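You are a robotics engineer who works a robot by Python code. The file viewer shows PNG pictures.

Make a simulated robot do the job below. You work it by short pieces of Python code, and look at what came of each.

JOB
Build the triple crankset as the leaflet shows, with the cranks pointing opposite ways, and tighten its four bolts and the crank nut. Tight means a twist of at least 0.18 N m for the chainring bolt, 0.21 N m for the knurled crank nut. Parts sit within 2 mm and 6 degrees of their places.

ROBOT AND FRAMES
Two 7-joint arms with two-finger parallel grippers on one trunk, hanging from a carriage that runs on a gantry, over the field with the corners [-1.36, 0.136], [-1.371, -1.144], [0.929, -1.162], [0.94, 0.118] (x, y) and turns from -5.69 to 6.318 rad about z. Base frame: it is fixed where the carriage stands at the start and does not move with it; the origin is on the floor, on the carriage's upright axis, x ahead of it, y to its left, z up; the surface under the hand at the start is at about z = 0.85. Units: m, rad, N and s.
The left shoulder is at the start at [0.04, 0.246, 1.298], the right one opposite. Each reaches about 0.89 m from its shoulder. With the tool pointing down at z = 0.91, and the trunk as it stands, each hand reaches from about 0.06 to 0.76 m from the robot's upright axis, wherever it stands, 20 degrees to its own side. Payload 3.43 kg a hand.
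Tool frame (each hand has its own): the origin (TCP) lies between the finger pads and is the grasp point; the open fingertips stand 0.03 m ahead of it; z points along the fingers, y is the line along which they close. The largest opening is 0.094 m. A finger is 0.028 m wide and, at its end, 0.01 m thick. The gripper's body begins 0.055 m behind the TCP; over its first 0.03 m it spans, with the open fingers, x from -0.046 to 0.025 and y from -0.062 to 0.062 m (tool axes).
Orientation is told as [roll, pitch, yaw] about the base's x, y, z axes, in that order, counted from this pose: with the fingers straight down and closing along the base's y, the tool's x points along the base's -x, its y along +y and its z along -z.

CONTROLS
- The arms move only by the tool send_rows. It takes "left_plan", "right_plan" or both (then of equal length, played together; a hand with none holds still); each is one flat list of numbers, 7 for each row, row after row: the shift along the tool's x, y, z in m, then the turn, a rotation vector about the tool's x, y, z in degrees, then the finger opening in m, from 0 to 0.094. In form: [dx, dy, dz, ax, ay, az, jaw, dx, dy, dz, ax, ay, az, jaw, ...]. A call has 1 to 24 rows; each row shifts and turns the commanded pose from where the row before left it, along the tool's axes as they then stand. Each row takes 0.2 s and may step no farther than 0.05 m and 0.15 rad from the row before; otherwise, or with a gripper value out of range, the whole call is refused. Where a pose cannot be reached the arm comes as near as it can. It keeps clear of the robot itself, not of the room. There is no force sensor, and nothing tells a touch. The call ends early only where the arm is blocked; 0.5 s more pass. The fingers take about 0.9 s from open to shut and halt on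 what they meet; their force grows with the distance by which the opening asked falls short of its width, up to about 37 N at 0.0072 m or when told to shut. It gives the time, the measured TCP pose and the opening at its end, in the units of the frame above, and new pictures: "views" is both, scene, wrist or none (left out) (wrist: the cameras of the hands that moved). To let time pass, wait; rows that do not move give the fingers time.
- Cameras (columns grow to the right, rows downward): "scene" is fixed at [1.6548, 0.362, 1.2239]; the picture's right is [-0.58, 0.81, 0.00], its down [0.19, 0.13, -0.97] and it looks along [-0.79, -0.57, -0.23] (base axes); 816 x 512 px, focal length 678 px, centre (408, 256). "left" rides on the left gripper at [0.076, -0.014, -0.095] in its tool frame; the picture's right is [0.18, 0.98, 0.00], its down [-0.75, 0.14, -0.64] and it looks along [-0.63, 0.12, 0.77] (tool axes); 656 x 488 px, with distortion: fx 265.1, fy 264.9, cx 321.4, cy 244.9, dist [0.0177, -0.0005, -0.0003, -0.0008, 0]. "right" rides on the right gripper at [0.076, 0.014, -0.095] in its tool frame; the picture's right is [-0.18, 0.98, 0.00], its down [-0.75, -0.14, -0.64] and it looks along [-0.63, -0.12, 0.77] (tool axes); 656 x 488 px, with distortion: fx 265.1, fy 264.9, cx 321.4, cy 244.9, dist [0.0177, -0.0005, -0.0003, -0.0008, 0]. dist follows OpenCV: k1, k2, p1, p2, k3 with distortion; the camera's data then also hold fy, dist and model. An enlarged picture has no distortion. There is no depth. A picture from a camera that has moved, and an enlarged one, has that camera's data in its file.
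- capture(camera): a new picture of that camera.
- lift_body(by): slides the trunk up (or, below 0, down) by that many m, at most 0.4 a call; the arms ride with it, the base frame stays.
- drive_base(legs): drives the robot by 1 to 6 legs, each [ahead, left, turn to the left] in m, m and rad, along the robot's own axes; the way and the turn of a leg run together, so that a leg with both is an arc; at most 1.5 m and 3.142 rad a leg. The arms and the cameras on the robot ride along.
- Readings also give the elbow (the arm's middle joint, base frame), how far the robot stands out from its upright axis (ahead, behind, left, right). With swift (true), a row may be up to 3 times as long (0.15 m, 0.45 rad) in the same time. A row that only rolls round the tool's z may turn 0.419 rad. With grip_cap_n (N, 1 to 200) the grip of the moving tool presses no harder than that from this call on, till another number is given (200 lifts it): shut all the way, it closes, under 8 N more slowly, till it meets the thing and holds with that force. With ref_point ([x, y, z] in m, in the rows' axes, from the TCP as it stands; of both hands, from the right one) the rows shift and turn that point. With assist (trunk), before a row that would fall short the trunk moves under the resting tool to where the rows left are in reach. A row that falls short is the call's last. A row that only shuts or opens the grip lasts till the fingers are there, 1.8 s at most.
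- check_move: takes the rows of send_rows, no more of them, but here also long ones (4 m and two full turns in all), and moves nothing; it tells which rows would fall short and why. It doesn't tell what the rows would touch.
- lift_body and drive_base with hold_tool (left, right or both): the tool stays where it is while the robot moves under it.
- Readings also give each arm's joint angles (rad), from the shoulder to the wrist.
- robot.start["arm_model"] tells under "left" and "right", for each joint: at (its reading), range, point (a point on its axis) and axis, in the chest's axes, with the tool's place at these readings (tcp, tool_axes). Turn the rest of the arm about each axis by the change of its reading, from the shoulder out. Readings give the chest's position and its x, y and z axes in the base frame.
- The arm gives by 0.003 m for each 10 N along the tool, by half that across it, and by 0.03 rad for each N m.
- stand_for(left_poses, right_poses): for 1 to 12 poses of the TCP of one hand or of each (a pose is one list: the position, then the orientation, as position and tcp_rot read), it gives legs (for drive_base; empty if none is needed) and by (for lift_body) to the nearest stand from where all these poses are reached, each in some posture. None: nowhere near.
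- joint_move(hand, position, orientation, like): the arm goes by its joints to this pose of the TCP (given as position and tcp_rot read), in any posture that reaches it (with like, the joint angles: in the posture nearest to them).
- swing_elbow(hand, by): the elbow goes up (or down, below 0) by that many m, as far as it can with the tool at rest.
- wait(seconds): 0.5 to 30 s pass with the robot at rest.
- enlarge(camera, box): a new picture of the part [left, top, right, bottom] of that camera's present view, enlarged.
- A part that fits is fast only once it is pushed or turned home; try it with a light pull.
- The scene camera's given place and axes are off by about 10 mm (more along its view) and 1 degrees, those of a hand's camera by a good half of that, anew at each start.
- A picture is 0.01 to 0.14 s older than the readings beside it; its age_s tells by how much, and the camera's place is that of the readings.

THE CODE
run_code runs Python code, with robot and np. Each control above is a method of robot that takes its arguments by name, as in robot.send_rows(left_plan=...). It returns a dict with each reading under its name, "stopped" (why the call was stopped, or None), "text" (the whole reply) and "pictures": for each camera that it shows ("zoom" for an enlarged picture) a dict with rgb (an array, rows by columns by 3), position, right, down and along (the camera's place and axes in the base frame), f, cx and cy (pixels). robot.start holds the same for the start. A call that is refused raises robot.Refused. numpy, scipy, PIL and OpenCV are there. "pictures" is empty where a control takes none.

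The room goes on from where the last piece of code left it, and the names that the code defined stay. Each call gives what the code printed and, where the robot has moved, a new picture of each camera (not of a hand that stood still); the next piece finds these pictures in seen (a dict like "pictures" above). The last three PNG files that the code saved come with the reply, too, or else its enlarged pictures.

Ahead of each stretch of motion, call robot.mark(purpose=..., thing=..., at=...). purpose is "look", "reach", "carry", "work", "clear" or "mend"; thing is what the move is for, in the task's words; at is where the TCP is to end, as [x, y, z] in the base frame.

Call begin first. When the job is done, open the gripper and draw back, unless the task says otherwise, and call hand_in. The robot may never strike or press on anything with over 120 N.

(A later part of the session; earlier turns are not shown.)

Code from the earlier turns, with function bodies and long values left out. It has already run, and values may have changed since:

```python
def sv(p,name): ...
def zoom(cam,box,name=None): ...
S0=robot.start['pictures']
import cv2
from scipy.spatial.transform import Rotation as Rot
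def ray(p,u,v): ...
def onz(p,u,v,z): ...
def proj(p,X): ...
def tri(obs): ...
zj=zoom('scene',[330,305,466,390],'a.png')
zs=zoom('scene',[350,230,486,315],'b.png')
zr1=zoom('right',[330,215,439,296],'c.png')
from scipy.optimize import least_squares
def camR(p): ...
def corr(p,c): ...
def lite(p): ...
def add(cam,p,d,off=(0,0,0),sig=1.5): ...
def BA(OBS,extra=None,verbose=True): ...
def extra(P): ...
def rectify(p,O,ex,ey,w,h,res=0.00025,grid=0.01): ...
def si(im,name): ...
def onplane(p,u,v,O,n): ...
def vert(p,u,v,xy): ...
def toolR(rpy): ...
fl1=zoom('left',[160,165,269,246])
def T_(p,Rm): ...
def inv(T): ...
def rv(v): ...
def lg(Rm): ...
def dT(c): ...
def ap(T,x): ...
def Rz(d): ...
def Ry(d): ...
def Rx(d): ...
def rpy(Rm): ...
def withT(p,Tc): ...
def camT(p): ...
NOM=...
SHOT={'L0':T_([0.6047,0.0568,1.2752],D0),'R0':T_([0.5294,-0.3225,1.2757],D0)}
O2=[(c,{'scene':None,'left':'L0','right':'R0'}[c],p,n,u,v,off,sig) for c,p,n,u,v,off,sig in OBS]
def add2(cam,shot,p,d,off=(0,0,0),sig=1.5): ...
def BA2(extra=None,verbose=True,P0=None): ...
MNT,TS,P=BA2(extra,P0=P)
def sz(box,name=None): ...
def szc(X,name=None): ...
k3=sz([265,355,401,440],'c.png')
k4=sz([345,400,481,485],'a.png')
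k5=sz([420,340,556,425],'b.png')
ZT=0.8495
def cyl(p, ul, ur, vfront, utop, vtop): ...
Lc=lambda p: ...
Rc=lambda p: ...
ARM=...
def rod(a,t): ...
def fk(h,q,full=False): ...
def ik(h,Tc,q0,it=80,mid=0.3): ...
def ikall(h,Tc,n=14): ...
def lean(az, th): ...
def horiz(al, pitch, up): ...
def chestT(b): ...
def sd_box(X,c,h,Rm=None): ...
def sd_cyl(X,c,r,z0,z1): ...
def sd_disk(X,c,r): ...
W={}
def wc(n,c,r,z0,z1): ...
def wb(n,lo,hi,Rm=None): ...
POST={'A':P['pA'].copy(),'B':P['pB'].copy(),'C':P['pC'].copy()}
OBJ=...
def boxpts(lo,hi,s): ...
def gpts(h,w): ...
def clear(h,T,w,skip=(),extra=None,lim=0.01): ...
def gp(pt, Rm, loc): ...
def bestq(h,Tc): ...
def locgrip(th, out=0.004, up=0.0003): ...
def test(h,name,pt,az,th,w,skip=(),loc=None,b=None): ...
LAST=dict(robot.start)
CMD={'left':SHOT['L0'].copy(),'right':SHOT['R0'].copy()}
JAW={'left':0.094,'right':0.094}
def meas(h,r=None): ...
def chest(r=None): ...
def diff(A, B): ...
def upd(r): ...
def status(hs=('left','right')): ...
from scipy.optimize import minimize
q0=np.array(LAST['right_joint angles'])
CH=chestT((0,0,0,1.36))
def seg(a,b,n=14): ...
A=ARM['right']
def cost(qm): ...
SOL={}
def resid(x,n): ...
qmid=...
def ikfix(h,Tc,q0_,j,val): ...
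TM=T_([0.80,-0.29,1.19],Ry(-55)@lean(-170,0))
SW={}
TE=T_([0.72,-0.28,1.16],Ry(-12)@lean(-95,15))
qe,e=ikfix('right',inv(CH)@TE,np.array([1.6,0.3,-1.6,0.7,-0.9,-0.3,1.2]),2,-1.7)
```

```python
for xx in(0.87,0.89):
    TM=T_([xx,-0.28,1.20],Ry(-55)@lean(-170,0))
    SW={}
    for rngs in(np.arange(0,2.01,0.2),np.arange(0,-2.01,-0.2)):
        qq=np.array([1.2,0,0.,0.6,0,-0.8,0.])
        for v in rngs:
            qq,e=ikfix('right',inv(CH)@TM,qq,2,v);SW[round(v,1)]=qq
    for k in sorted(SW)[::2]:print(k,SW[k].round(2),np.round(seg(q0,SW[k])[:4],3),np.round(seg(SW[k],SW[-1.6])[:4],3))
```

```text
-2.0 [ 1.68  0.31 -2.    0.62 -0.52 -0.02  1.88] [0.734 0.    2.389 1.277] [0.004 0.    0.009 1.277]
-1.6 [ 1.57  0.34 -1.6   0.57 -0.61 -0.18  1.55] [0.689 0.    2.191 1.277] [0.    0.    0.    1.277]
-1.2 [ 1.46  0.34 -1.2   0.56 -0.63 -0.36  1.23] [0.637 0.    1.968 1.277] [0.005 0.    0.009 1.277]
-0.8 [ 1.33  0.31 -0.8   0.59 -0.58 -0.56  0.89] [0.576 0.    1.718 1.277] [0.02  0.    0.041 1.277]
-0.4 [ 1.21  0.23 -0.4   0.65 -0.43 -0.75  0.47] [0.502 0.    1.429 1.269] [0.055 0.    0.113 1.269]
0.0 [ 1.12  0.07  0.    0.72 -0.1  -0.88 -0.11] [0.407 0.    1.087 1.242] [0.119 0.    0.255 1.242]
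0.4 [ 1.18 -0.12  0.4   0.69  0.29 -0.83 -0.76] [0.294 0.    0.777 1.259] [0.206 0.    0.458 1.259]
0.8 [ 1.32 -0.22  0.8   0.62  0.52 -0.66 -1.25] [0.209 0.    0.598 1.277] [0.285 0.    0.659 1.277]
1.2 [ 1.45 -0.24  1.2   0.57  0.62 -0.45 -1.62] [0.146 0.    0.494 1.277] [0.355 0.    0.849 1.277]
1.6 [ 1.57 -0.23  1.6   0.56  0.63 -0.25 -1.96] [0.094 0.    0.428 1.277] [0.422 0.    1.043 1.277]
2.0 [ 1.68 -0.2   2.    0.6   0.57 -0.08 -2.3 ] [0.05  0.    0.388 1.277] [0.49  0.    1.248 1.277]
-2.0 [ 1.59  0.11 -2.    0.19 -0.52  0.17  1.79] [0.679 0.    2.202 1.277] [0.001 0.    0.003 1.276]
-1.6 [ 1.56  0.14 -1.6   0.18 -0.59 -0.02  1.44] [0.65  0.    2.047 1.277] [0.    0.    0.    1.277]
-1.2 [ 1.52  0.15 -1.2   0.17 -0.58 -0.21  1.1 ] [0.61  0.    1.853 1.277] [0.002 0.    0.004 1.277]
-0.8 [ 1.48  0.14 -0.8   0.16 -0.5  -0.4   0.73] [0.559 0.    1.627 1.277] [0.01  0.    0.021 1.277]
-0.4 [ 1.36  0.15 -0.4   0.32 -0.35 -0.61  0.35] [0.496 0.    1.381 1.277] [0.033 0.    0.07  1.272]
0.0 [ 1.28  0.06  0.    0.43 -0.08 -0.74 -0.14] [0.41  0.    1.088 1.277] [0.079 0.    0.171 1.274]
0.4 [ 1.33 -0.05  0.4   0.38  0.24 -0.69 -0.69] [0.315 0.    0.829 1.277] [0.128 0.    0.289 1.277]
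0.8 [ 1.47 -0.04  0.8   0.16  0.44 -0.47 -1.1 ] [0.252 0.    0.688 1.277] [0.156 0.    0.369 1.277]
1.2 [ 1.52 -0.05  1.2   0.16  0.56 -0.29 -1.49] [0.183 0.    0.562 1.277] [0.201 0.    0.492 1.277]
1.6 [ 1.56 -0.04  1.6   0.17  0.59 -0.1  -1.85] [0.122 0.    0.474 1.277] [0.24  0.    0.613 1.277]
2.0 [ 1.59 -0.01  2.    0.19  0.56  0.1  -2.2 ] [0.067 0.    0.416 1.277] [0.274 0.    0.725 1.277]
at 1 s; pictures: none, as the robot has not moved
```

```python
def interp(Ta,Tb,s,ref=None):
    Rm=rv(lg(Tb[:3,:3]@Ta[:3,:3].T)*s)@Ta[:3,:3]
    ref=np.zeros(3) if ref is None else np.array(ref)
    return T_(ap(Ta,ref)*(1-s)+ap(Tb,ref)*s-Rm@ref,Rm)
def plan(h,wps,T0=None,j0=None,blend=2.0,ref=None):
    # wps: (pose, speed m/row or None, jaw or None[, rot rad/row]); returns per-row (pose, jaw)
    T=(CMD[h] if T0 is None else T0).copy();j=JAW[h] if j0 is None else j0;N=10;S=[(T,j)]
    for w in wps:
        Tb=w[0];v=w[1] if len(w)>1 and w[1] else 0.042;jb=w[2] if len(w)>2 and w[2] is not None else j;om=w[3] if len(w)>3 else 0.14
        d=lg(Tb[:3,:3]@T[:3,:3].T);L=sum(np.linalg.norm(interp(T,Tb,(k+1)/4,ref)[:3,3]-interp(T,Tb,k/4,ref)[:3,3]) for k in range(4))
        n=max(1,int(np.ceil(N*max(L/v,np.linalg.norm(d)/om))))
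        S+=[(interp(T,Tb,(k+1)/n,ref),j+(jb-j)*(k+1)/n) for k in range(n)];T=Tb;j=jb
    m=max(1,int(blend*N));S=[S[0]]*(m-1)+S+[S[-1]]*(m-1)
    Pp=np.array([s[0][:3,3] for s in S]);Q=Rot.from_matrix([s[0][:3,:3] for s in S]).as_quat();J=np.array([s[1] for s in S])
    for k in range(1,len(Q)):
        if Q[k]@Q[k-1]<0:Q[k]*=-1
    ker=np.ones(m)/m;f=lambda X:np.stack([np.convolve(X[:,i],ker,'valid') for i in range(X.shape[1])],1)
    Pp=f(Pp);Q=f(Q);J=f(J[:,None])[:,0];n=max(1,int(np.ceil((len(Pp)-1)/N)));out=[]
    for k in range(1,n+1):
        x=(len(Pp)-1)*k/n;i=min(int(x),len(Pp)-2) if len(Pp)>1 else 0;t=x-i;g=lambda X:X[i]*(1-t)+X[min(i+1,len(X)-1)]*t
        out.append((T_(g(Pp),Rot.from_quat(g(Q)).as_matrix()),float(g(J))))
    out[-1]=(T.copy(),j);return out
def rows(h,path,T0=None):
    T=CMD[h] if T0 is None else T0;o=[]
    for Tb,j in path:
        Dl=inv(T)@Tb;o+=[*map(float,Dl[:3,3]),*map(float,np.degrees(lg(Dl[:3,:3]))),float(np.clip(j,0,0.094))];T=Tb
    return o
def chk(h,path,skip=(),held=None,lim=0.008,arm=True):
    worst={}
    prev=(CMD[h],JAW[h])
    for i,(T,j) in enumerate(path):
        for Tm,jm in((interp(prev[0],T,0.5),(prev[1]+j)/2),(T,j)):
            for d,g,n in clear(h,Tm,max(jm,WID.get(h,0)),skip,held,lim):
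                if (g,n) not in worst or d<worst[(g,n)][0]:worst[(g,n)]=(float(d),i)
        prev=(T,j)
    print(h,len(path),'rows; near:',sorted([(v[0],v[1],)+k for k,v in worst.items()])[:8])
    if arm and len(path)<=24:
        print(robot.check_move(**{h+'_plan':rows(h,path)})['text'])
WID={}
def go(left=None,right=None,**kw):
    ps={h:p for h,p in(('left',left),('right',right)) if p};n=max(len(p) for p in ps.values())
    ps={h:p+[p[-1]]*(n-len(p)) for h,p in ps.items()};nc=int(np.ceil(n/24));cuts=[round(n*k/nc) for k in range(nc+1)]
    for a_,b_ in zip(cuts[:-1],cuts[1:]):
        r=robot.send_rows(**{h+'_plan':rows(h,p[a_:b_]) for h,p in ps.items()},**kw)
        for h,p in ps.items():CMD[h]=p[b_-1][0].copy();JAW[h]=p[b_-1][1]
        upd(r)
        if r.get('stopped') or 'short' in r['text']:print(r['text']);break
    status(tuple(ps));return r
TM=T_([0.882,-0.28,1.20],Ry(-55)@lean(-170,0))
pth=plan('right',[(TM,None,0.034)]);chk('right',pth,lim=0.1)
```

```text
right 11 rows; near: []
every row is in reach
at 1 s; pictures: scene
```

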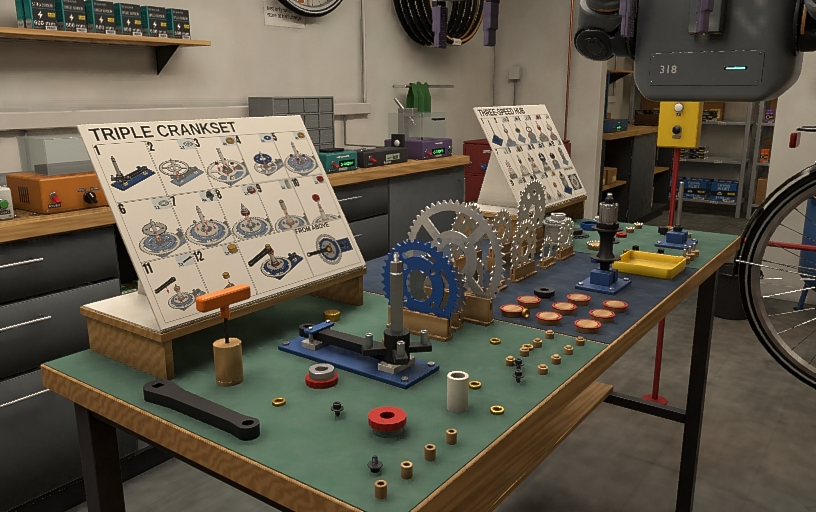

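```python
r=go(right=pth);print(r['text'])
CH=chestT((0,0,0,LAST['chest position'][2]))
SW={}
for rngs in(np.arange(0,2.01,0.2),np.arange(0,-2.01,-0.2)):
    qq=np.array([1.2,0,0.,0.6,0,-0.8,0.])
    for v in rngs:
        qq,e=ikfix('right',inv(CH)@TM,qq,2,v);SW[round(v,1)]=qq
def jm(h,T,q):
    r=robot.joint_move(hand=h,position=[float(a) for a in T[:3,3]],orientation=[float(a) for a in rpy(T[:3,:3])],like=[float(a) for a in q]);CMD[h]=T.copy();upd(r);status((h,));return r
try:
    r=jm('right',TM,SW[-1.6])
except robot.Refused as e: print('refused',e)
```

```text
right pos [ 0.8838 -0.2783  1.2024] meas-cmd [ 1.8   1.7   2.4  -0.12 -0.3  -0.06] w 0.0343 q [ 1.67 -0.1   2.2   0.43  0.5   0.09 -2.43] elb [0.3792, -0.2372, 1.3773]
t 4.9 chest [-0.0002, 0.0008, 1.3601] [0.0026, 0.0002, 0.003]
time: 4.9
left_position: [0.6054, 0.0576, 1.3384]
left_tcp_rot: [-0.001, -0.001, -0.001]
left_width: 0.094
left_joint angles: [2.227, -0.244, -2.541, 0.726, -1.429, 1.236, 2.281]
left_elbow: [0.3124, 0.1475, 1.5366]
right_position: [0.8838, -0.2783, 1.2024]
right_tcp_rot: [-0.249, -0.943, 0.302]
right_width: 0.0343
right_joint angles: [1.67, -0.098, 2.203, 0.428, 0.501, 0.089, -2.431]
right_elbow: [0.3792, -0.2372, 1.3773]
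right joints allow a turn about the tool's z of: [5.76, -5.236]
trunk travel left (down, up): [-0.673, 0.108]
robot x, y, heading: [0.0026, 0.0002, 0.003]
stands out: [0.917, 0.094, 0.316, 0.341]
chest position: [-0.0002, 0.0008, 1.3601]
chest axes: [[1.0, 0.0, 0.0], [0.0, 1.0, 0.0], [0.0, 0.0, 1.0]]
right pos [ 0.8817 -0.2802  1.2004] meas-cmd [-0.3  -0.2   0.4  -0.09 -0.17 -0.14] w 0.0343 q [ 1.54  0.21 -1.43  0.3  -0.61 -0.15  1.34] elb [0.3795, -0.2851, 1.3527]
t 11.9 chest [-0.0003, 0.0009, 1.361] [0.0026, 0.0002, 0.003]
at 12 s; pictures: scene, right
```

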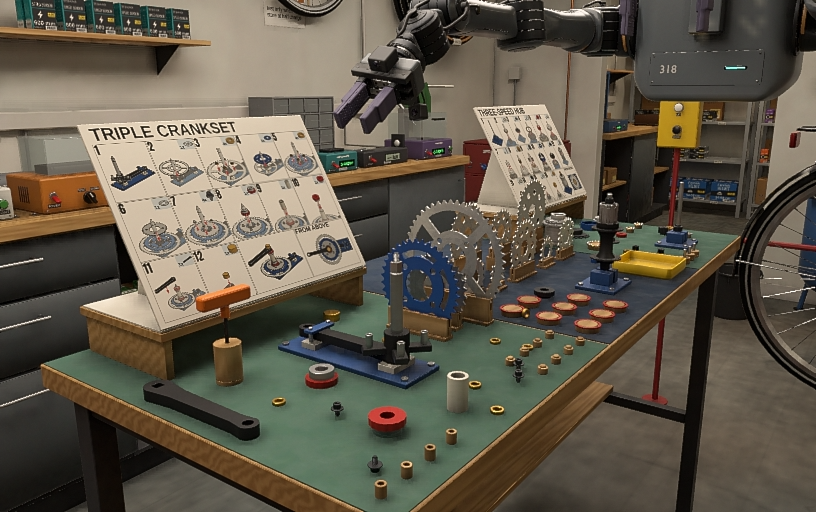

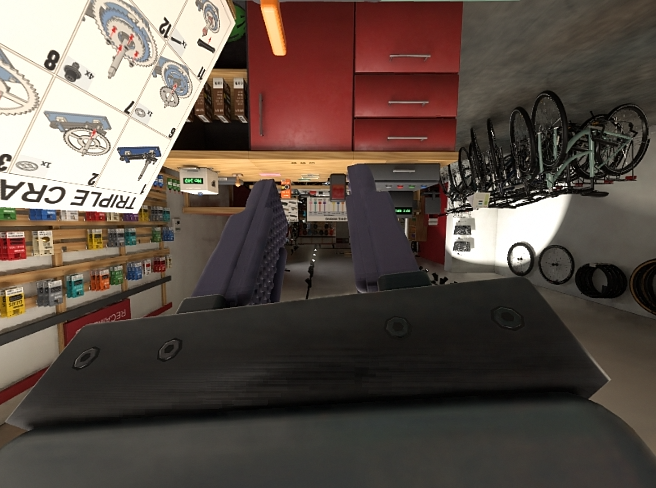

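```python
qq=np.array(LAST['right_joint angles'])
for s in np.linspace(0,1,7):
    Cb=chestT((0.47*s,-0.16*s,0,1.36));qq,e,m=ik('right',inv(Cb)@TM,qq,mid=0.1);print(round(s,2),qq.round(2),round(e,4),round(m,2),ap(Cb,fk('right',qq,True)[1][3]))
B1=(0.47,-0.16,0,1.36)
sk=('ring_big','sp7','bigon')
test('right','postA',[*POST['A'][:2],ZT+0.05],-50,24,0.023,sk)
test('right','postA',[*POST['A'][:2],ZT+0.09],-50,24,0.023,sk)
test('left','postB',[*POST['B'][:2],ZT+0.05],50,24,0.023,sk)
test('right','sp1',[*OBJ['sp1'],ZT],-150,24,0.028,sk)
test('left','sp5',[*OBJ['sp5'],ZT],-15,24,0.024,sk)
wz=zoom('scene',[325,0,545,138],'a.png')
```

```text
0.0 [ 1.53  0.21 -1.35  0.3  -0.61 -0.19  1.27] 0.0 0.26 [ 0.3777 -0.2868  1.3522]
0.17 [ 1.4   0.58 -1.25  1.13 -0.73 -0.57  1.52] 0.0 0.74 [ 0.4156 -0.4333  1.3188]
0.33 [ 1.31  0.71 -1.17  1.52 -0.88 -0.76  1.73] 0.0 0.59 [ 0.4663 -0.4985  1.3009]
0.5 [ 1.31  0.78 -1.18  1.83 -1.09 -0.88  2.04] 0.0 0.37 [ 0.5308 -0.5432  1.3033]
0.67 [ 1.67  0.78 -1.62  2.1  -1.25 -0.85  2.59] 0.0 0.22 [ 0.6155 -0.5683  1.3852]
0.83 [ 1.92  0.6  -1.86  2.34 -1.47 -0.8   3.  ] 0.0505 0.0 [ 0.7145 -0.5447  1.4523]
1.0 [ 2.24  0.17 -2.09  2.51 -1.47 -0.63  3.  ] 0.2327 0.0 [ 0.7852 -0.4383  1.5575]
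right postA -50 24 m0.47 [ 1.4  0.2 -2.   1.1 -1.   0.5  0.3] 2.4:fing:hub 9.6:fing:spindle
right postA -50 24 m0.46 [ 1.5  0.2 -2.   1.2 -1.   0.5  0.4] 9.6:fing:spindle
left postB 50 24 m0.47 [ 1.4  0.2 -2.   1.1 -1.   0.5  0.3] 2.2:fing:hub 9.3:fing:spindle
right sp1 -150 24 m0.66 [ 1.2  0.3 -1.6  1.  -0.8 -0.3  1.6] 
left sp5 -15 24 m0.34 [ 1.4  0.2 -2.2  1.7 -1.1  0.2 -0.4] 4.7:fing:pega2 6.4:fing:pega3 6.6:fing:nuba2 7.6:fing:nuba3
at 12 s; pictures: a.png
```

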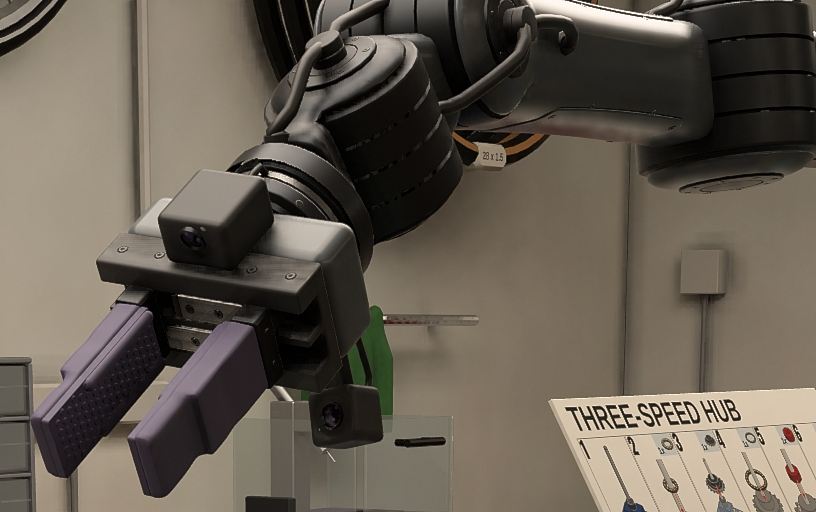

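```python
CAMB={h:np.vstack([ap(NOM[h],boxpts([-0.017,-0.017,-0.026],[0.017,0.017,0.002],0.005))@np.eye(3),boxpts([0.02,-0.02,-0.13],[0.075,0.02,-0.112],0.006)]) for h in('left','right')}
r=upd(robot.drive_base(legs=[[0.29,-0.14,0.0]],hold_tool='right'));print(r['text'])
status()
```

```text
time: 18.9
left_position: [0.8979, -0.0811, 1.3361]
left_tcp_rot: [-0.001, -0.001, -0.001]
left_width: 0.094
left_joint angles: [2.224, -0.241, -2.529, 0.728, -1.435, 1.222, 2.281]
left_elbow: [0.6062, 0.0101, 1.5375]
right_position: [0.8835, -0.2771, 1.2005]
right_tcp_rot: [-0.247, -0.941, 0.297]
right_width: 0.0343
right_joint angles: [1.403, 0.646, -1.288, 1.963, -1.403, -0.962, 2.489]
right_elbow: [0.6181, -0.5652, 1.3214]
trunk travel left (down, up): [-0.674, 0.107]
robot x, y, heading: [0.294, -0.1394, 0.001]
stands out: [0.659, 0.094, 0.316, 0.499]
chest position: [0.2919, -0.1377, 1.3609]
chest axes: [[1.0, -0.0007, -0.0001], [0.0007, 1.0, 0.0001], [0.0001, -0.0001, 1.0]]
left pos [ 0.8979 -0.0811  1.3361] meas-cmd [ 293.2  -137.9    -1.1    -0.06   -0.06   -0.06] w 0.094 q [ 2.22 -0.24 -2.53  0.73 -1.44  1.22  2.28] elb [0.6062, 0.0101, 1.5375]
right pos [ 0.8835 -0.2771  1.2005] meas-cmd [ 1.5   2.9   0.5  -0.09 -0.17 -0.25] w 0.0343 q [ 1.4   0.65 -1.29  1.96 -1.4  -0.96  2.49] elb [0.6181, -0.5652, 1.3214]
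t 18.9 chest [0.2919, -0.1377, 1.3609] [0.294, -0.1394, 0.001]
at 19 s; pictures: scene, left
```

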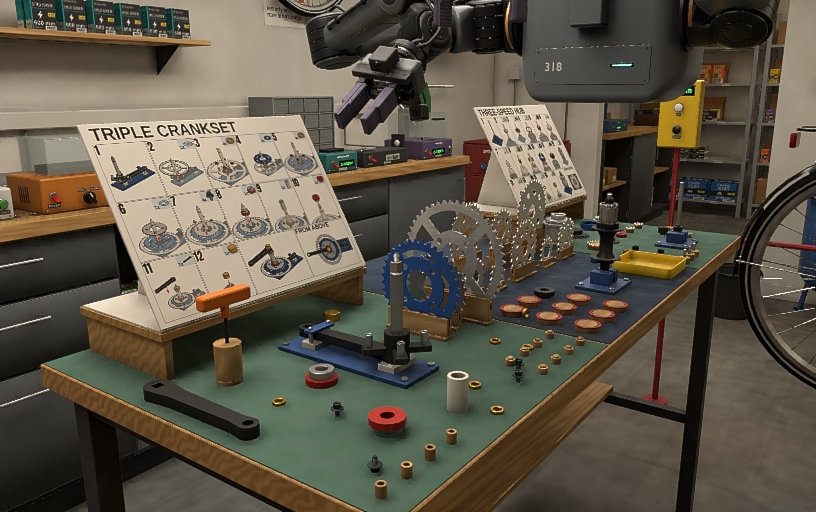

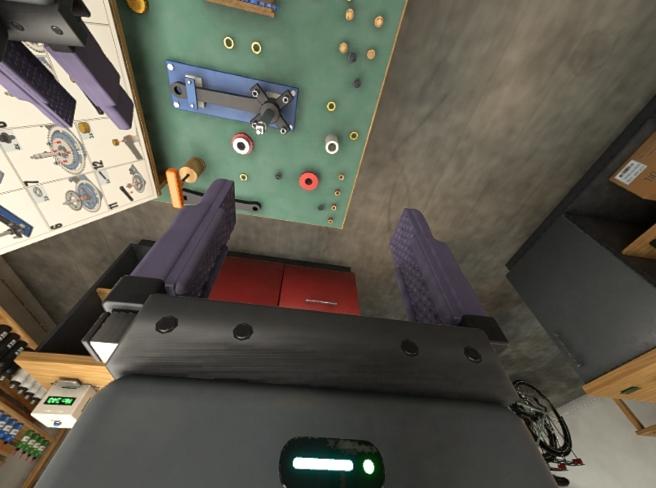

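```python
CMD['left']=meas('left');CMD['right']=meas('right')
def toolest(h,p):
    Tc=camT(p)@inv(NOM[h]);Tm=meas(h);return interp(Tm,Tc,0.5),diff(Tm,Tc)
u1=zoom('left',[205,30,314,111],'a.png');u2=zoom('left',[220,75,329,156],'b.png');u3=zoom('left',[280,120,389,201],'c.png')
print(toolest('left',u1),toolest('left',u2)[1],toolest('left',seen['left'])[1])
print(diff(meas('left'),chest()@fk('left',LAST['left_joint angles'])),diff(meas('right'),chest()@fk('right',LAST['right_joint angles'])))
```

```text
(array([[-1.    ,  0.0006, -0.0002,  0.8973],
       [ 0.0006,  1.    ,  0.0001, -0.0805],
       [ 0.0002,  0.0001, -1.    ,  1.3365],
       [ 0.    ,  0.    ,  0.    ,  1.    ]]), array([-1.12,  1.2 ,  0.72,  0.13,  0.13,  0.04])) [-1.12  1.2   0.72  0.13  0.13  0.04] [-1.12  1.2   0.72  0.13  0.13  0.04]
[-1.69 -0.75  1.1   0.13  0.09  0.01] [ 0.06 -0.44 -1.09  0.02  0.22  0.22]
at 19 s; pictures: a.png, b.png, c.png
```

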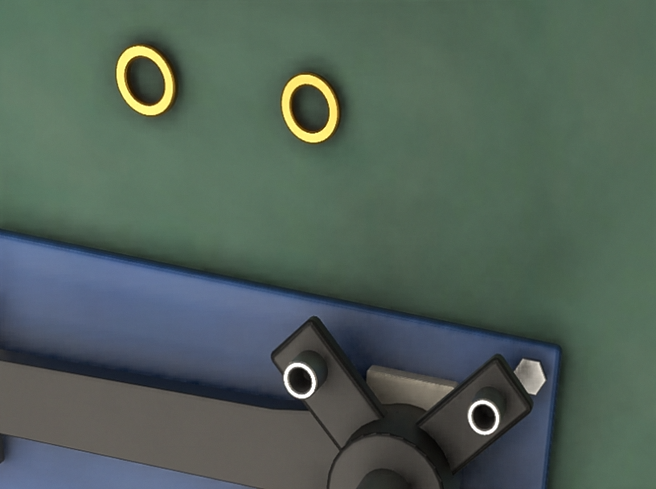

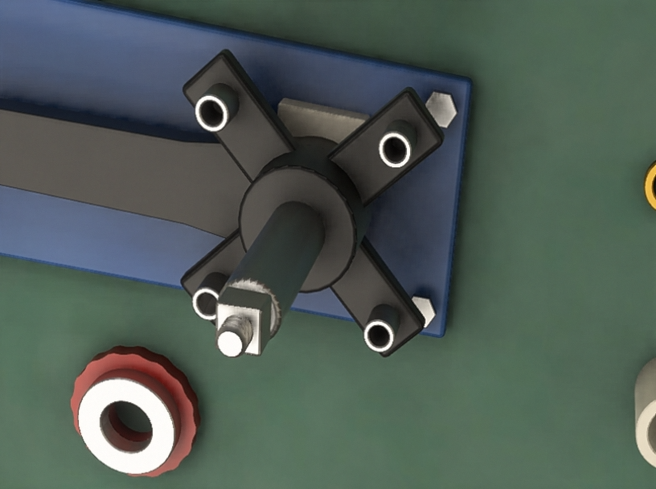

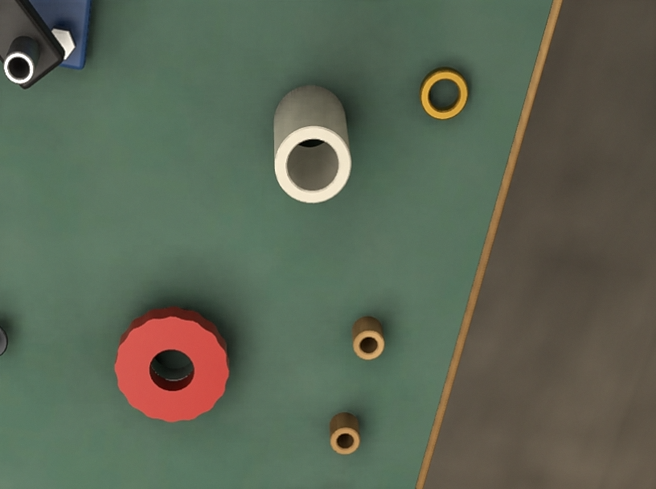

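```python
SHOT['L1']=toolest('left',u1)[0]
add2('left','L1',u1,dict(sp8=(146,80),sp7=(310,108),pD=(299,380),pC=(484,417),h_mp=(530,377)))
add2('left','L1',u2,dict(pB=(378,336),stop=(230,343),cupA=(126,426)))
add2('left','L1',u3,dict(sleeve=(313,165),sp2=(444,95),cupB=(171,370),t1=(368,345),t2=(344,440)))
add2('right','R0',zr1,dict(sp7=(389,87),pD=(438,284),cupA=(337,411)))
add2('scene',None,zj,dict(h_mp=(606,348)));add2('scene',None,zs,dict(stop=(277,140)))
add2('scene',None,k3,dict(cupA=(339,82)));add2('scene',None,k5,dict(sleeve=(228,213),sp2=(463,411),sp3=(330,261),b3=(593,117)));add2('scene',None,k4,dict(cupB=(253,92),t1=(639,188),t2=(510,283)))
add2('left','L0',fl1,dict(sp3=(560,399),b3=(616,247)))
add2('right','R0',zr1,dict(sp8=(271,103)),sig=4)
def extra(P):
    r=[]
    for g in('a1 a2 a3 a4 b1 b2 b3 b4','pA pB pC pD','h_pp h_mm h_mp','sp2 sp3 sp4 sp5 sp7 sp8','t1 t2'):
        z=np.array([P[k][2] for k in g.split()]);r+=list((z-z.mean())/1.5e-4)
    return r
MNT,TS,P=BA2(extra,P0=P)
for k in 'pA pB pC pD stop sp2 sp3 sp4 sp5 sp7 sp8 cupA cupB sleeve Bmt Bpt Umt Upt Spt'.split():print(k,P[k])
print([np.linalg.norm(P[a]-P[b]) for a,b in(('pA','pB'),('pB','pC'),('pC','pD'),('pD','pA'))])
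```

```text
rms 10.086348702063809 finger 2.1706637164624567
[[ 0.0046 -0.0177 -0.0012 -0.0175 -0.0086  0.0049]
 [ 0.0041  0.001  -0.0091  0.0307 -0.0165 -0.0001]
 [ 0.0051  0.0049  0.0098  0.013  -0.0096 -0.0089]] [0.0005 0.0007 0.0001]
L0 [-0.0003  0.0006 -0.0002  0.0007  0.0005  0.0015]
L1 [ 0.0006 -0.0005 -0.0008  0.0009  0.0009 -0.0028]
R0 [-0.0004 -0.0002  0.0011 -0.0003  0.0006  0.0011]
bad scene None a1 [-4.1672  0.0603]
bad scene None a2 [-4.1762 -0.2444]
bad scene None b1 [-5.7687  0.99  ]
bad scene None b2 [-6.3484  0.7399]
bad scene None b3 [-59.7284   7.7398]
bad left L0 a1 [-0.5137  4.0949]
bad left L0 a2 [-0.7674  3.2265]
bad left L0 b1 [-1.16    4.4034]
bad left L0 b2 [-0.7118  3.4545]
bad left L0 b3 [-31.468   32.7301]
bad right R0 a1 [ 2.5376 -5.6797]
bad right R0 b1 [ 4.4203 -6.0721]
bad right R0 a2 [ 3.498  -4.8557]
bad right R0 b2 [ 5.3583 -5.569 ]
bad right R0 b3 [-30.8994  32.7644]
bad scene None pC [-2.1522  1.0063]
bad scene None h_pp [-2.0297 -0.5308]
bad right R0 pB [ 4.5021 -0.1794]
bad right R0 pC [ 3.7746 -1.5963]
bad right R0 h_pp [ 2.9715 -2.4952]
bad left L0 Upt [-2.2744 -0.0644]
bad right R0 Upt [ 3.0275 -0.4383]
bad left L1 sp7 [-0.1818  2.1161]
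bad left L1 cupA [-2.8007  0.6091]
bad left L1 sp2 [3.1823 0.1114]
bad right R0 sp7 [-0.9634 -4.2688]
bad scene None b3 [79.3221 -7.3153]
bad left L0 b3 [ 33.8743 -50.4591]
pA [ 0.9695 -0.2021  0.9048]
pB [ 0.9703 -0.1471  0.9048]
pC [ 0.9169 -0.1465  0.9049]
pD [ 0.9174 -0.201   0.9048]
stop [ 0.9457 -0.1711  1.02  ]
sp2 [ 0.9681 -0.0007  0.8513]
sp3 [ 0.9219 -0.0591  0.8514]
sp4 [ 0.7675 -0.1144  0.8514]
sp5 [ 0.7618 -0.0617  0.8514]
sp7 [ 0.856  -0.2099  0.8515]
sp8 [ 0.857  -0.2574  0.8514]
cupA [ 1.0292 -0.237   0.8657]
cupB [ 1.0828 -0.0829  0.8656]
sleeve [ 0.9879 -0.0456  0.8907]
Bmt [ 0.7023 -0.2619  0.9797]
Bpt [ 0.7026 -0.2077  0.9797]
Umt [ 0.8011 -0.2626  0.9548]
Upt [ 0.8017 -0.2089  0.9548]
Spt [ 0.7519 -0.2092  0.9383]
[np.float64(0.05498687032331561), np.float64(0.053454034334386946), np.float64(0.054530201125627745), np.float64(0.05209381292046585)]
at 19 s; pictures: none, as the robot has not moved
```

```python
O2[:]=[(o[0],o[1],o[2],'bolt3',*o[4:]) if o[3]=='b3' and (o[4],o[5]) in((593,117),(616,247)) else o for o in O2]
MNT,TS,P=BA2(extra)
for k in 'pA pB pC pD stop sp2 sp3 sp4 sp5 sp7 sp8 cupA cupB sleeve Bmt Bpt Umt Upt Spt bolt3'.split():print(k,P[k])
print([np.linalg.norm(P[a]-P[b]) for a,b in(('pA','pB'),('pB','pC'),('pC','pD'),('pD','pA'))])
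```

```text
rms 0.2366528546892775 finger 1.0583446942285757
[[-0.0075 -0.0053  0.0015 -0.0071  0.0022  0.0029]
 [ 0.0032 -0.0031 -0.0094  0.0041 -0.0118  0.0052]
 [ 0.0033  0.0032  0.0094 -0.0003  0.0021 -0.0098]] [0.0006 0.0006 0.    ]
L0 [ 0.0002  0.0001  0.     -0.      0.0001  0.0006]
L1 [ 0.     -0.0002 -0.0001  0.0004  0.0002 -0.0004]
R0 [-0.0002  0.0002  0.0001  0.0002 -0.0001 -0.0006]
pA [ 0.9806 -0.1949  0.9071]
pB [ 0.9811 -0.1412  0.907 ]
pC [ 0.9272 -0.1407  0.9071]
pD [ 0.9271 -0.1948  0.9071]
stop [ 0.9538 -0.1678  1.0189]
sp2 [0.9808 0.003  0.8542]
sp3 [ 0.9336 -0.0553  0.8542]
sp4 [ 0.7768 -0.1101  0.8542]
sp5 [ 0.7714 -0.0579  0.8542]
sp7 [ 0.8668 -0.2029  0.8542]
sp8 [ 0.8683 -0.2498  0.8542]
cupA [ 1.0393 -0.2298  0.8691]
cupB [ 1.0949 -0.0775  0.8689]
sleeve [ 0.9999 -0.0415  0.8928]
Bmt [ 0.7078 -0.2578  0.9803]
Bpt [ 0.7083 -0.2041  0.9805]
Umt [ 0.8076 -0.2584  0.9562]
Upt [ 0.8085 -0.2049  0.9562]
Spt [ 0.7578 -0.2046  0.9406]
bolt3 [ 0.8502 -0.0336  0.8651]
[np.float64(0.05365232620478336), np.float64(0.05383032081646151), np.float64(0.05404235652940816), np.float64(0.053495664668612296)]
at 19 s; pictures: none, as the robot has not moved
```

```python
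ZT=0.8493
SP=np.r_[np.mean([P['p'+k][:2] for k in 'ABCD'],0),0];print(SP)
for k in 'ABCD':POST[k]=P['p'+k].copy()
for k in('sp2','sp3','sp4','sp5','sp7','sp8','cupA','cupB','sleeve'):OBJ[k]=tuple(P[k][:2])
BIGON=W.pop('bigon')
LG=locgrip(24,0.0037)
def up(T,dz,dx=0,dy=0):
    T=T.copy();T[:3,3]+=[dx,dy,dz];return T
def back(T,d): return T@T_([0,0,-d],np.eye(3))
G=gp([*OBJ['sp7'],ZT],lean(-87,24),LG)
pth=plan('right',[(up(G,0.20,0.003,-0.04),None,0.030),(up(G,0.07,0,-0.01),0.035),(up(G,0.022),0.02)]);chk('right',pth,lim=0.02)
```

```text
[ 0.954  -0.1679  0.    ]
right 20 rows; near: [(8.6, 17, 'body', 'ring_blue'), (15.9, 19, 'fing', 'spider'), (18.6, 19, 'fing', 'sp7')]
every row is in reach
at 19 s; pictures: scene
```

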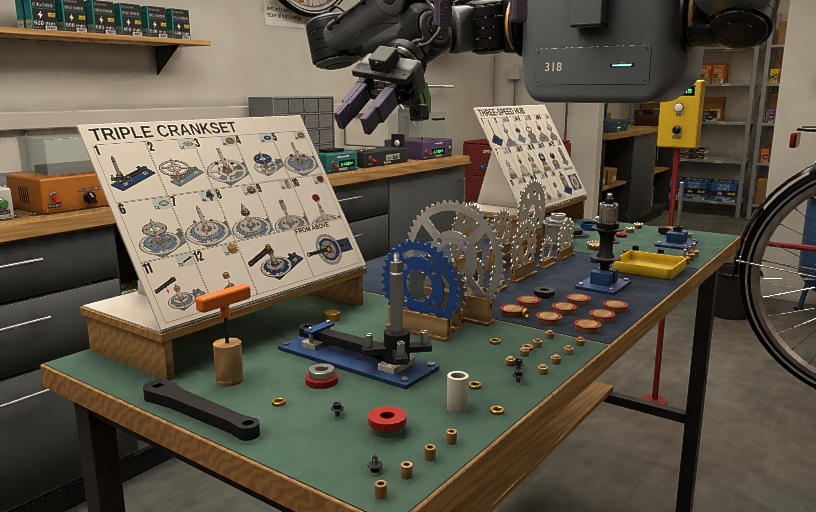

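```python
r=go(right=pth)
def wz(h,X,name=None,n=109):
    Tt=CMD[h];p0=withT(S0[h],Tt@MNT[h]);u,v=proj(p0,X)[0];m=int(round(n*488/656))
    l=int(np.clip(u-n/2,0,656-n));t=int(np.clip(v-m/2,0,488-m))
    p=zoom(h,[l,t,l+n,t+m],name);p['raw']=camT(p);return p
w1=wz('right',[*OBJ['sp7'],ZT+0.004],'a.png');print(toolest('right',w1)[1])
s1=szc(ap(CMD['right'],[0,0,0.02]),'b.png')
```

```text
right pos [ 0.8683 -0.2065  0.9025] meas-cmd [ 1.32 -0.47 -2.2   0.11  0.16  0.23] w 0.0304 q [ 1.24  0.31 -1.66  0.98 -1.    0.19  0.61] elb [0.6446, -0.4561, 1.246]
t 23.1 chest [0.2921, -0.1377, 1.3614] [0.294, -0.1394, 0.001]
[-3.09 -2.46  2.11 -0.05  0.04 -0.01]
at 23 s; pictures: scene, right, a.png, b.png
```

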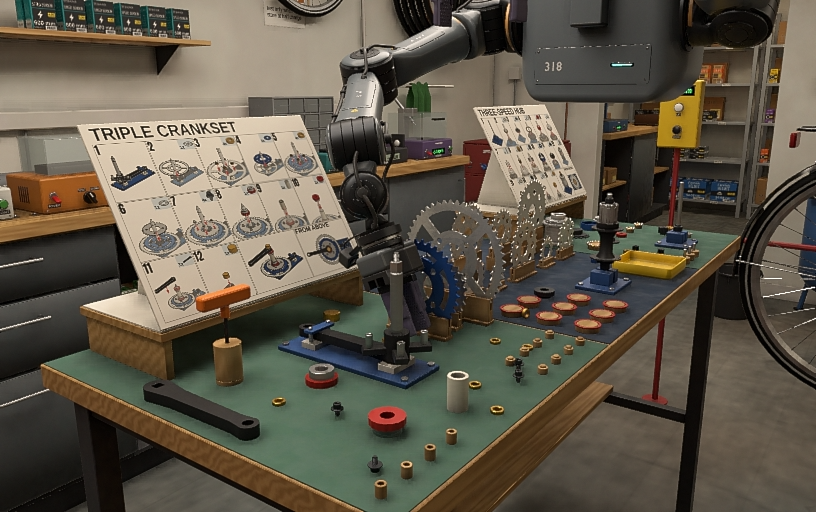

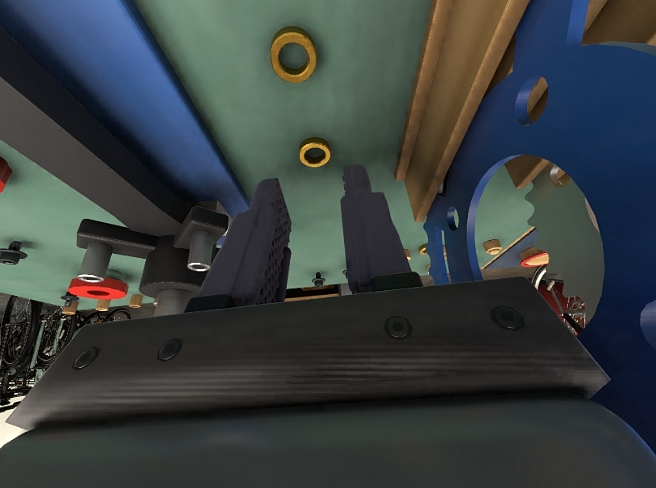

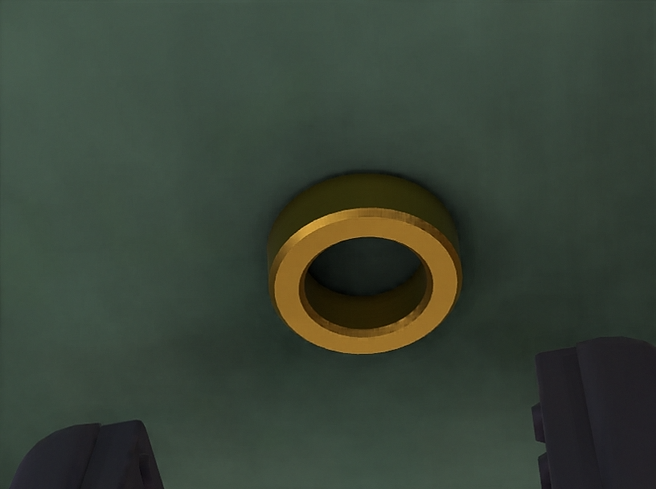

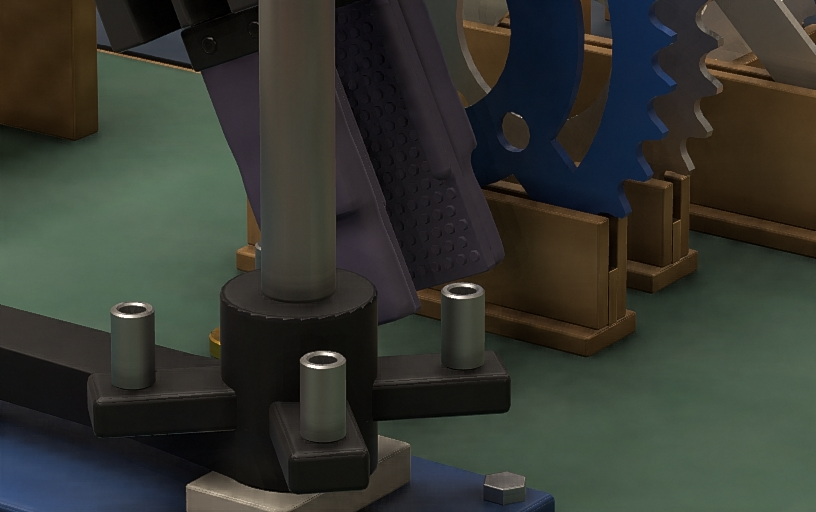

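```python
from scipy.ndimage import gaussian_filter,map_coordinates
def grads(p,s):
    c=p.setdefault('_g',{})
    if s not in c:
        I=np.log(p['rgb'].astype(np.float32)+12)
        c[s]=[(gaussian_filter(I[...,k],s,order=(0,1))*s*2.5,gaussian_filter(I[...,k],s,order=(1,0))*s*2.5) for k in range(3)]
    return c[s]
def lite(p): return {k:v for k,v in p.items() if k not in('rgb','_g')}
def circ(T,r,z,a0=0,a1=360,n=None,c=(0,0)):
    n=n or max(6,int(abs(a1-a0)/5));t=np.radians(np.linspace(a0,a1,n,endpoint=False)+(a1-a0)/n/2)
    return ap(T,np.stack([c[0]+r*np.cos(t),c[1]+r*np.sin(t),z+0*t],1)),np.stack([-np.sin(t),np.cos(t),0*t],1)@T[:3,:3].T
def line(T,a,b,n=10):
    a=np.array(a,float);b=np.array(b,float);s=(np.arange(n)[:,None]+.5)/n
    return ap(T,a+(b-a)*s),np.tile(T[:3,:3]@((b-a)/np.linalg.norm(b-a)),(n,1))
def cat(L): return np.vstack([l[0] for l in L]),np.vstack([l[1] for l in L])
def tube(T,cam,Ro,Ri,h,co,ci,bottom=True,sides=True):
    # T: frame at the top centre, z up
    c=ap(inv(T),cam);az=np.degrees(np.arctan2(c[1],c[0]));L=[circ(T,Ro-co,0),circ(T,Ro,-co,az-100,az+100)]
    if Ri: L+=[circ(T,Ri+ci,0),circ(T,Ri,-ci,az+100,az+260)]
    if bottom:L.append(circ(T,Ro,-h+co,az-80,az+80))
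    if sides:
        for s in(-90,90):
            d=Ro*np.array([np.cos(np.radians(az+s)),np.sin(np.radians(az+s)),0]);L.append(line(T,d+[0,0,-co],d+[0,0,-h+co],int(np.clip(h/0.0007,4,20))))
    return cat(L)
def escore(p,geo,s,shift=(0,0)):
    X,Tn=geo;uv=proj(p,X);t=proj(p,X+Tn*1e-4)-uv;t/=np.linalg.norm(t,axis=1,keepdims=True)+1e-12;uv=uv+shift
    e=0
    for gx,gy in grads(p,s):
        a=map_coordinates(gx,[uv[:,1],uv[:,0]],order=1,cval=0);b=map_coordinates(gy,[uv[:,1],uv[:,0]],order=1,cval=0);e=e+(a*t[:,1]-b*t[:,0])**2
    return np.tanh(np.sqrt(e)/0.6).sum()/len(X)
def draw(p,geo,im=None,col=(255,0,255)):
    im=p['rgb'].copy() if im is None else im
    for u,v in proj(p,geo[0]):
        if 0<=u<im.shape[1] and 0<=v<im.shape[0]:cv2.circle(im,(int(round(u*8)),int(round(v*8))),7,col,-1,cv2.LINE_AA,3)
    return im
def coarse(p,geo,rad=40,s=2.0,step=2):
    X,Tn=geo;uv=proj(p,X);t=proj(p,X+Tn*1e-4)-uv;t/=np.linalg.norm(t,axis=1,keepdims=True)+1e-12
    d=np.arange(-rad,rad+1,step);DX,DY=np.meshgrid(d,d);H,Wd=p['rgb'].shape[:2]
    U=np.round(uv[:,0][None]+DX.ravel()[:,None]).astype(int);V=np.round(uv[:,1][None]+DY.ravel()[:,None]).astype(int)
    ok=(U>=0)&(U<Wd)&(V>=0)&(V<H);U=np.clip(U,0,Wd-1);V=np.clip(V,0,H-1);e=0
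    for gx,gy in grads(p,s):e=e+(gx[V,U]*t[:,1]-gy[V,U]*t[:,0])**2
    sc_=(np.tanh(np.sqrt(e)/0.6)*ok).mean(1);k=sc_.argmax();return np.array([DX.ravel()[k],DY.ravel()[k]],float)
def efit(fn,x0,scale,sigs=(2.5,1.2),prior=None):
    # fn(x) -> list of (picture, geometry)
    x=np.array(x0,float);scale=np.array(scale,float)
    for s in sigs:
        def f(y):
            v=-sum(escore(p,g,s) for p,g in fn(x+y*scale))
            return v+(prior(x+y*scale) if prior else 0)
        n=len(x);r=minimize(f,np.zeros(n),method='Nelder-Mead',options=dict(initial_simplex=np.vstack([np.zeros(n),np.eye(n)*s/2]),xatol=0.02,fatol=1e-5,maxfev=250*n));x=x+r.x*scale
    return x,-r.fun
def locate(p,model,X0,Rm=np.eye(3),rad=40,depth=True):
    # find one part in one picture; returns its centre pixel, its 3D place (from size) and the score
    X0=np.array(X0,float);cam=p['position'];Rc_=camR(p);dist=(X0-cam)@Rc_[:,2];mm=dist/p['f']
    sh=coarse(p,model(T_(X0,Rm),cam),rad);X1=X0+Rc_[:,:2]@sh*mm;d=(X1-cam)/np.linalg.norm(X1-cam)
    B=np.stack([Rc_[:,0]*mm,Rc_[:,1]*mm,d*dist*0.008],1)[:,:3 if depth else 2]
    x,s=efit(lambda x:[(p,model(T_(X1+B@x,Rm),cam))],np.zeros(B.shape[1]),np.ones(B.shape[1]));X=X1+B@x
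    return proj(p,X)[0],X,s
def wp(h,p,T=None):
    q=withT(p,(CMD[h] if T is None else T)@MNT[h]);return q
q1_=wp('right',w1)
SPC=[0.0085,0.0055,0.005,0.0006,0.0006]
uv,X,s=locate(q1_,lambda T,c:tube(T,c,*SPC),P['sp7']);print(uv,X,s)
x,s=efit(lambda x:[(q1_,tube(T_(x[:3],np.eye(3)),q1_['position'],0.0085,*x[3:]))],np.r_[X,SPC[1:]],[1e-4]*7,sigs=(1.5,1.0));print(x*1000,s)
si(draw(q1_,tube(T_(x[:3],np.eye(3)),q1_['position'],0.0085,*x[3:])),'a.png')
w2=wz('right',P['pD']);w3=wz('right',P['pA']);w4=wz('right',P['sp8']);w5=wz('right',P['Umt']);w6=wz('right',P['Umb'])
si(np.hstack([w2['rgb'],w5['rgb']]),'b.png')
```

```text
[365.6    288.4215] [ 0.8645 -0.1998  0.8552] 0.6819843082120189
[ 864.4814 -200.15    855.5412    5.4002    5.3805    0.4901    0.503 ] 0.8364400381081003
at 23 s; pictures: a.png, b.png
```

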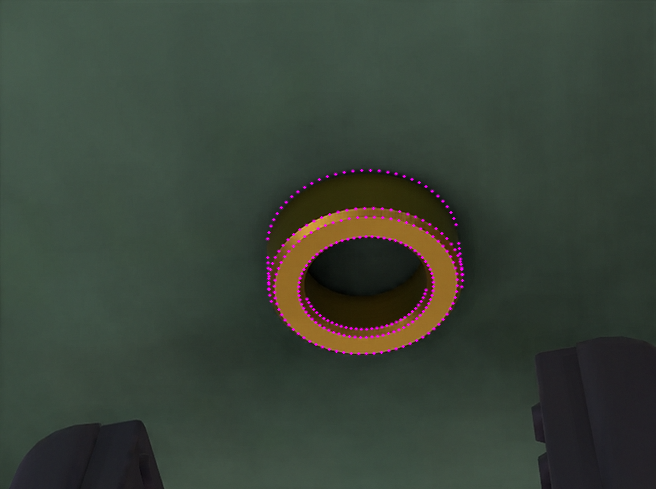

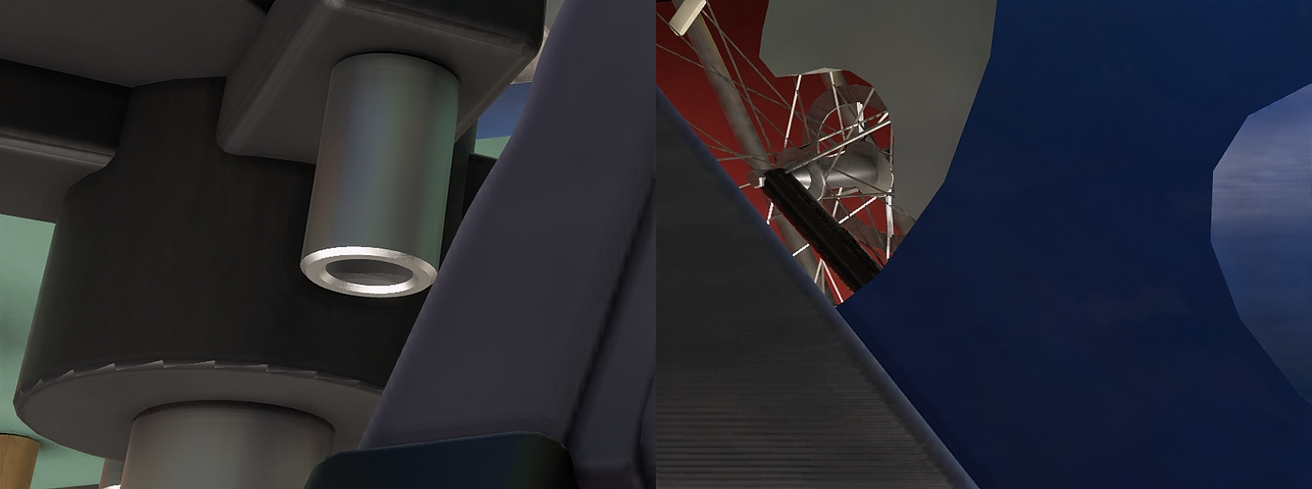

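```python
SPC=[0.0085,0.0054,0.005,0.0005,0.0005];PST=[0.005,0.0027,0.018,0.0005,0.0005]
mSp=lambda T,c:tube(T,c,*SPC,bottom=False);mPost=lambda T,c:tube(T,c,*PST,bottom=False)
def pnp(h,obs,T0=None,srot=0.002):
    T0=CMD[h] if T0 is None else T0;T0=T_(T0[:3,3],meas(h)[:3,:3])
    mk=lambda x:T_(T0[:3,3]+x[:3],rv(x[3:])@T0[:3,:3])
    def f(x):
        r=[]
        for p,X,uv in obs:
            q=wp(h,p,mk(x));o,d=ray(q,*uv);r+=list(np.cross(X-o,d)/0.00015)
        return np.r_[r,x[:3]/0.004,x[3:]/srot]
    s=least_squares(f,np.zeros(6),x_scale=1e-3);return mk(s.x),np.linalg.norm(s.fun[:-6].reshape(-1,3),axis=1)*0.15
obs=[];ims=[]
for p,n,m in((w1,'sp7',mSp),(w4,'sp8',mSp),(w2,'pD',mPost),(w3,'pA',mPost)):
    q_=wp('right',p);uv,X,s=locate(q_,m,P[n],rad=80);print(n,uv,(X-P[n])*1000,round(s,2));obs.append((p,P[n],uv));ims.append(draw(q_,m(T_(X,np.eye(3)),q_['position'])))
Tt,e=pnp('right',obs);print(e)
print('true-cmd',diff(CMD['right'],Tt),'true-meas',diff(meas('right'),Tt),'true-cam',diff(w1['raw']@inv(NOM['right']),Tt),'true-fk',diff(chest()@fk('right',LAST['right_joint angles']),Tt))
si(np.hstack(ims[1:]),'a.png')
im=s1['rgb'].copy()
for sy in(-1,1):
    im=draw(s1,cat([line(Tt,[-0.014,sy*0.0152,0.03],[0.014,sy*0.0152,0.03]),line(Tt,[-0.014,sy*0.0152,0.03],[-0.014,sy*0.0152,0.0])]),im)
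si(im,'b.png')
```

```text
sp7 [365.6318 288.4569] [-2.3343  2.7101  1.37  ] 0.88
sp8 [377.1677 289.627 ] [-2.4156  2.1772  1.3942] 0.73
pD [367.9444 277.7636] [-3.2961  0.9141  2.7804] 0.64
pA [363.1967 279.8949] [-2.639   1.3972  2.5321] 0.66
[0.0749 0.1324 0.1903 0.084 ]
true-cmd [ 2.6  -1.92 -2.16  0.12  0.2   0.19] true-meas [ 1.28 -1.45  0.04  0.    0.03 -0.04] true-cam [ 4.37  1.01 -2.07  0.06 -0.01 -0.03] true-fk [ 0.83  0.87 -0.37  0.06  0.08  0.03]
at 23 s; pictures: a.png, b.png
```

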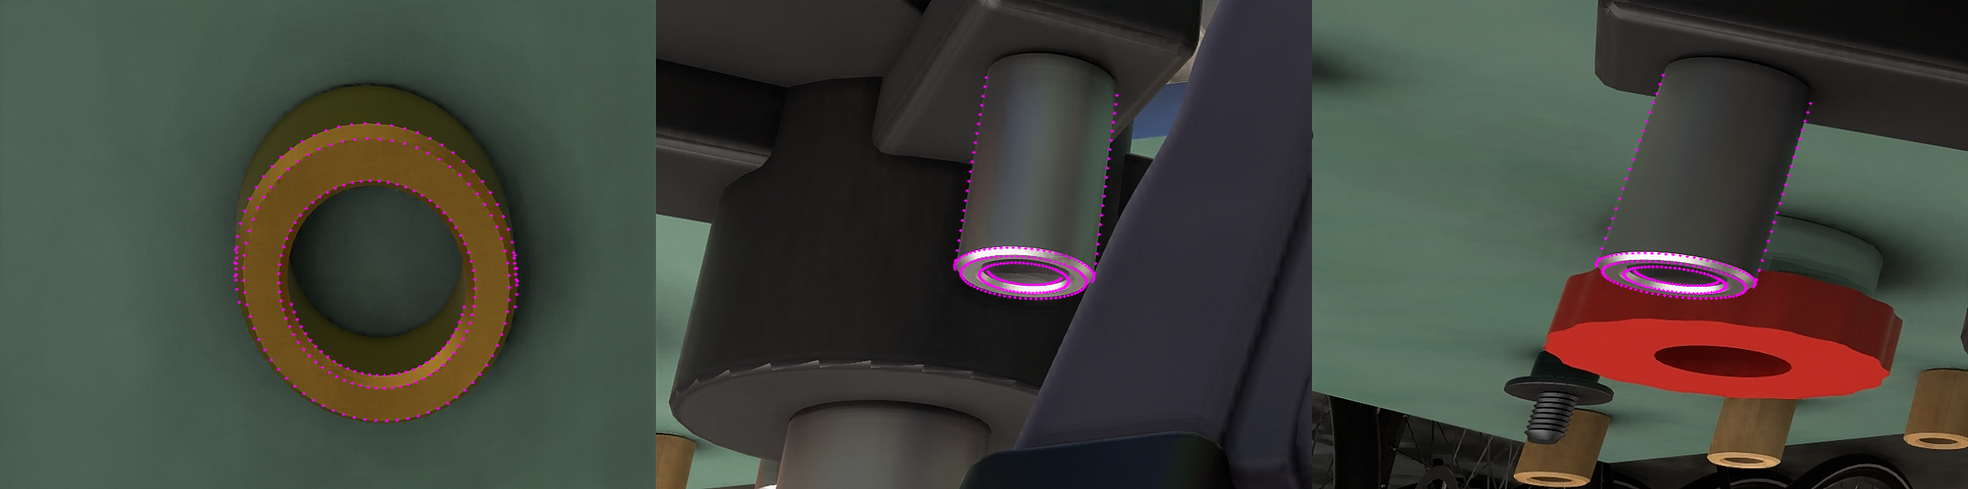

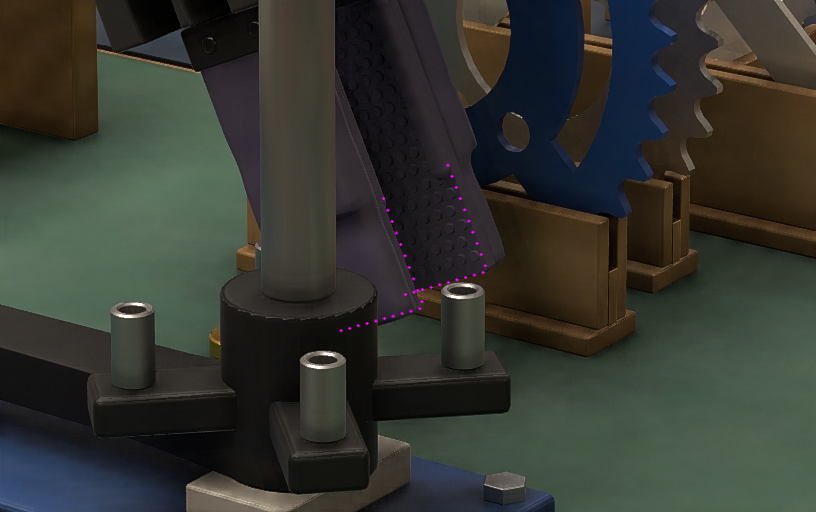

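```python
def locpose(h,items,show=None,rad=60,quiet=False):
    obs=[];ims=[]
    for n,X0,m in items:
        p=wz(h,X0);q_=wp(h,p);uv,X,s=locate(q_,m,X0,rad=rad)
        if not quiet:print(' ',n,((X-X0)*1000).round(1),round(s,2))
        obs.append((p,np.array(X0),uv));ims.append(draw(q_,m(T_(X,np.eye(3)),q_['position'])))
    Tt,e=pnp(h,obs);print('res',e.round(2),'true-cmd',diff(CMD[h],Tt),'true-meas',diff(meas(h),Tt)[:3],'true-fk',diff(chest()@fk(h,LAST[h+'_joint angles']),Tt)[:3])
    if show:si(cv2.resize(np.hstack(ims),None,fx=0.5,fy=0.5,interpolation=cv2.INTER_AREA),show)
    return Tt,obs
CMD['right']=Tt.copy()
G=gp([*OBJ['sp7'],ZT],lean(-87,24),LG)
r=go(right=plan('right',[(up(G,0.008),0.012),(G,0.005)],blend=1))
Tt,obs=locpose('right',[('sp7',P['sp7'],mSp),('sp8',P['sp8'],mSp),('pA',P['pA'],mPost)],'a.png',rad=30)
```

```text
right pos [ 0.8647 -0.2063  0.8853] meas-cmd [-2.28 -0.27  2.6   0.05  0.21  0.31] w 0.0304 q [ 1.21  0.29 -1.67  0.94 -0.97  0.19  0.59] elb [0.6391, -0.4493, 1.2384]
t 24.3 chest [0.292, -0.1378, 1.3614] [0.294, -0.1394, 0.001]
  sp7 [ 1.2  0.8 -1.6] 0.92
  sp8 [ 1.1  0.4 -1.8] 0.74
  pA [ 1.4  0.  -0.9] 0.65
res [0.11 0.12 0.04] true-cmd [-1.03 -0.12  1.13  0.05  0.19  0.26] true-meas [ 1.25  0.15 -1.47] true-fk [ 1.64  0.31 -0.48]
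at 24 s; pictures: scene, right, a.png
```

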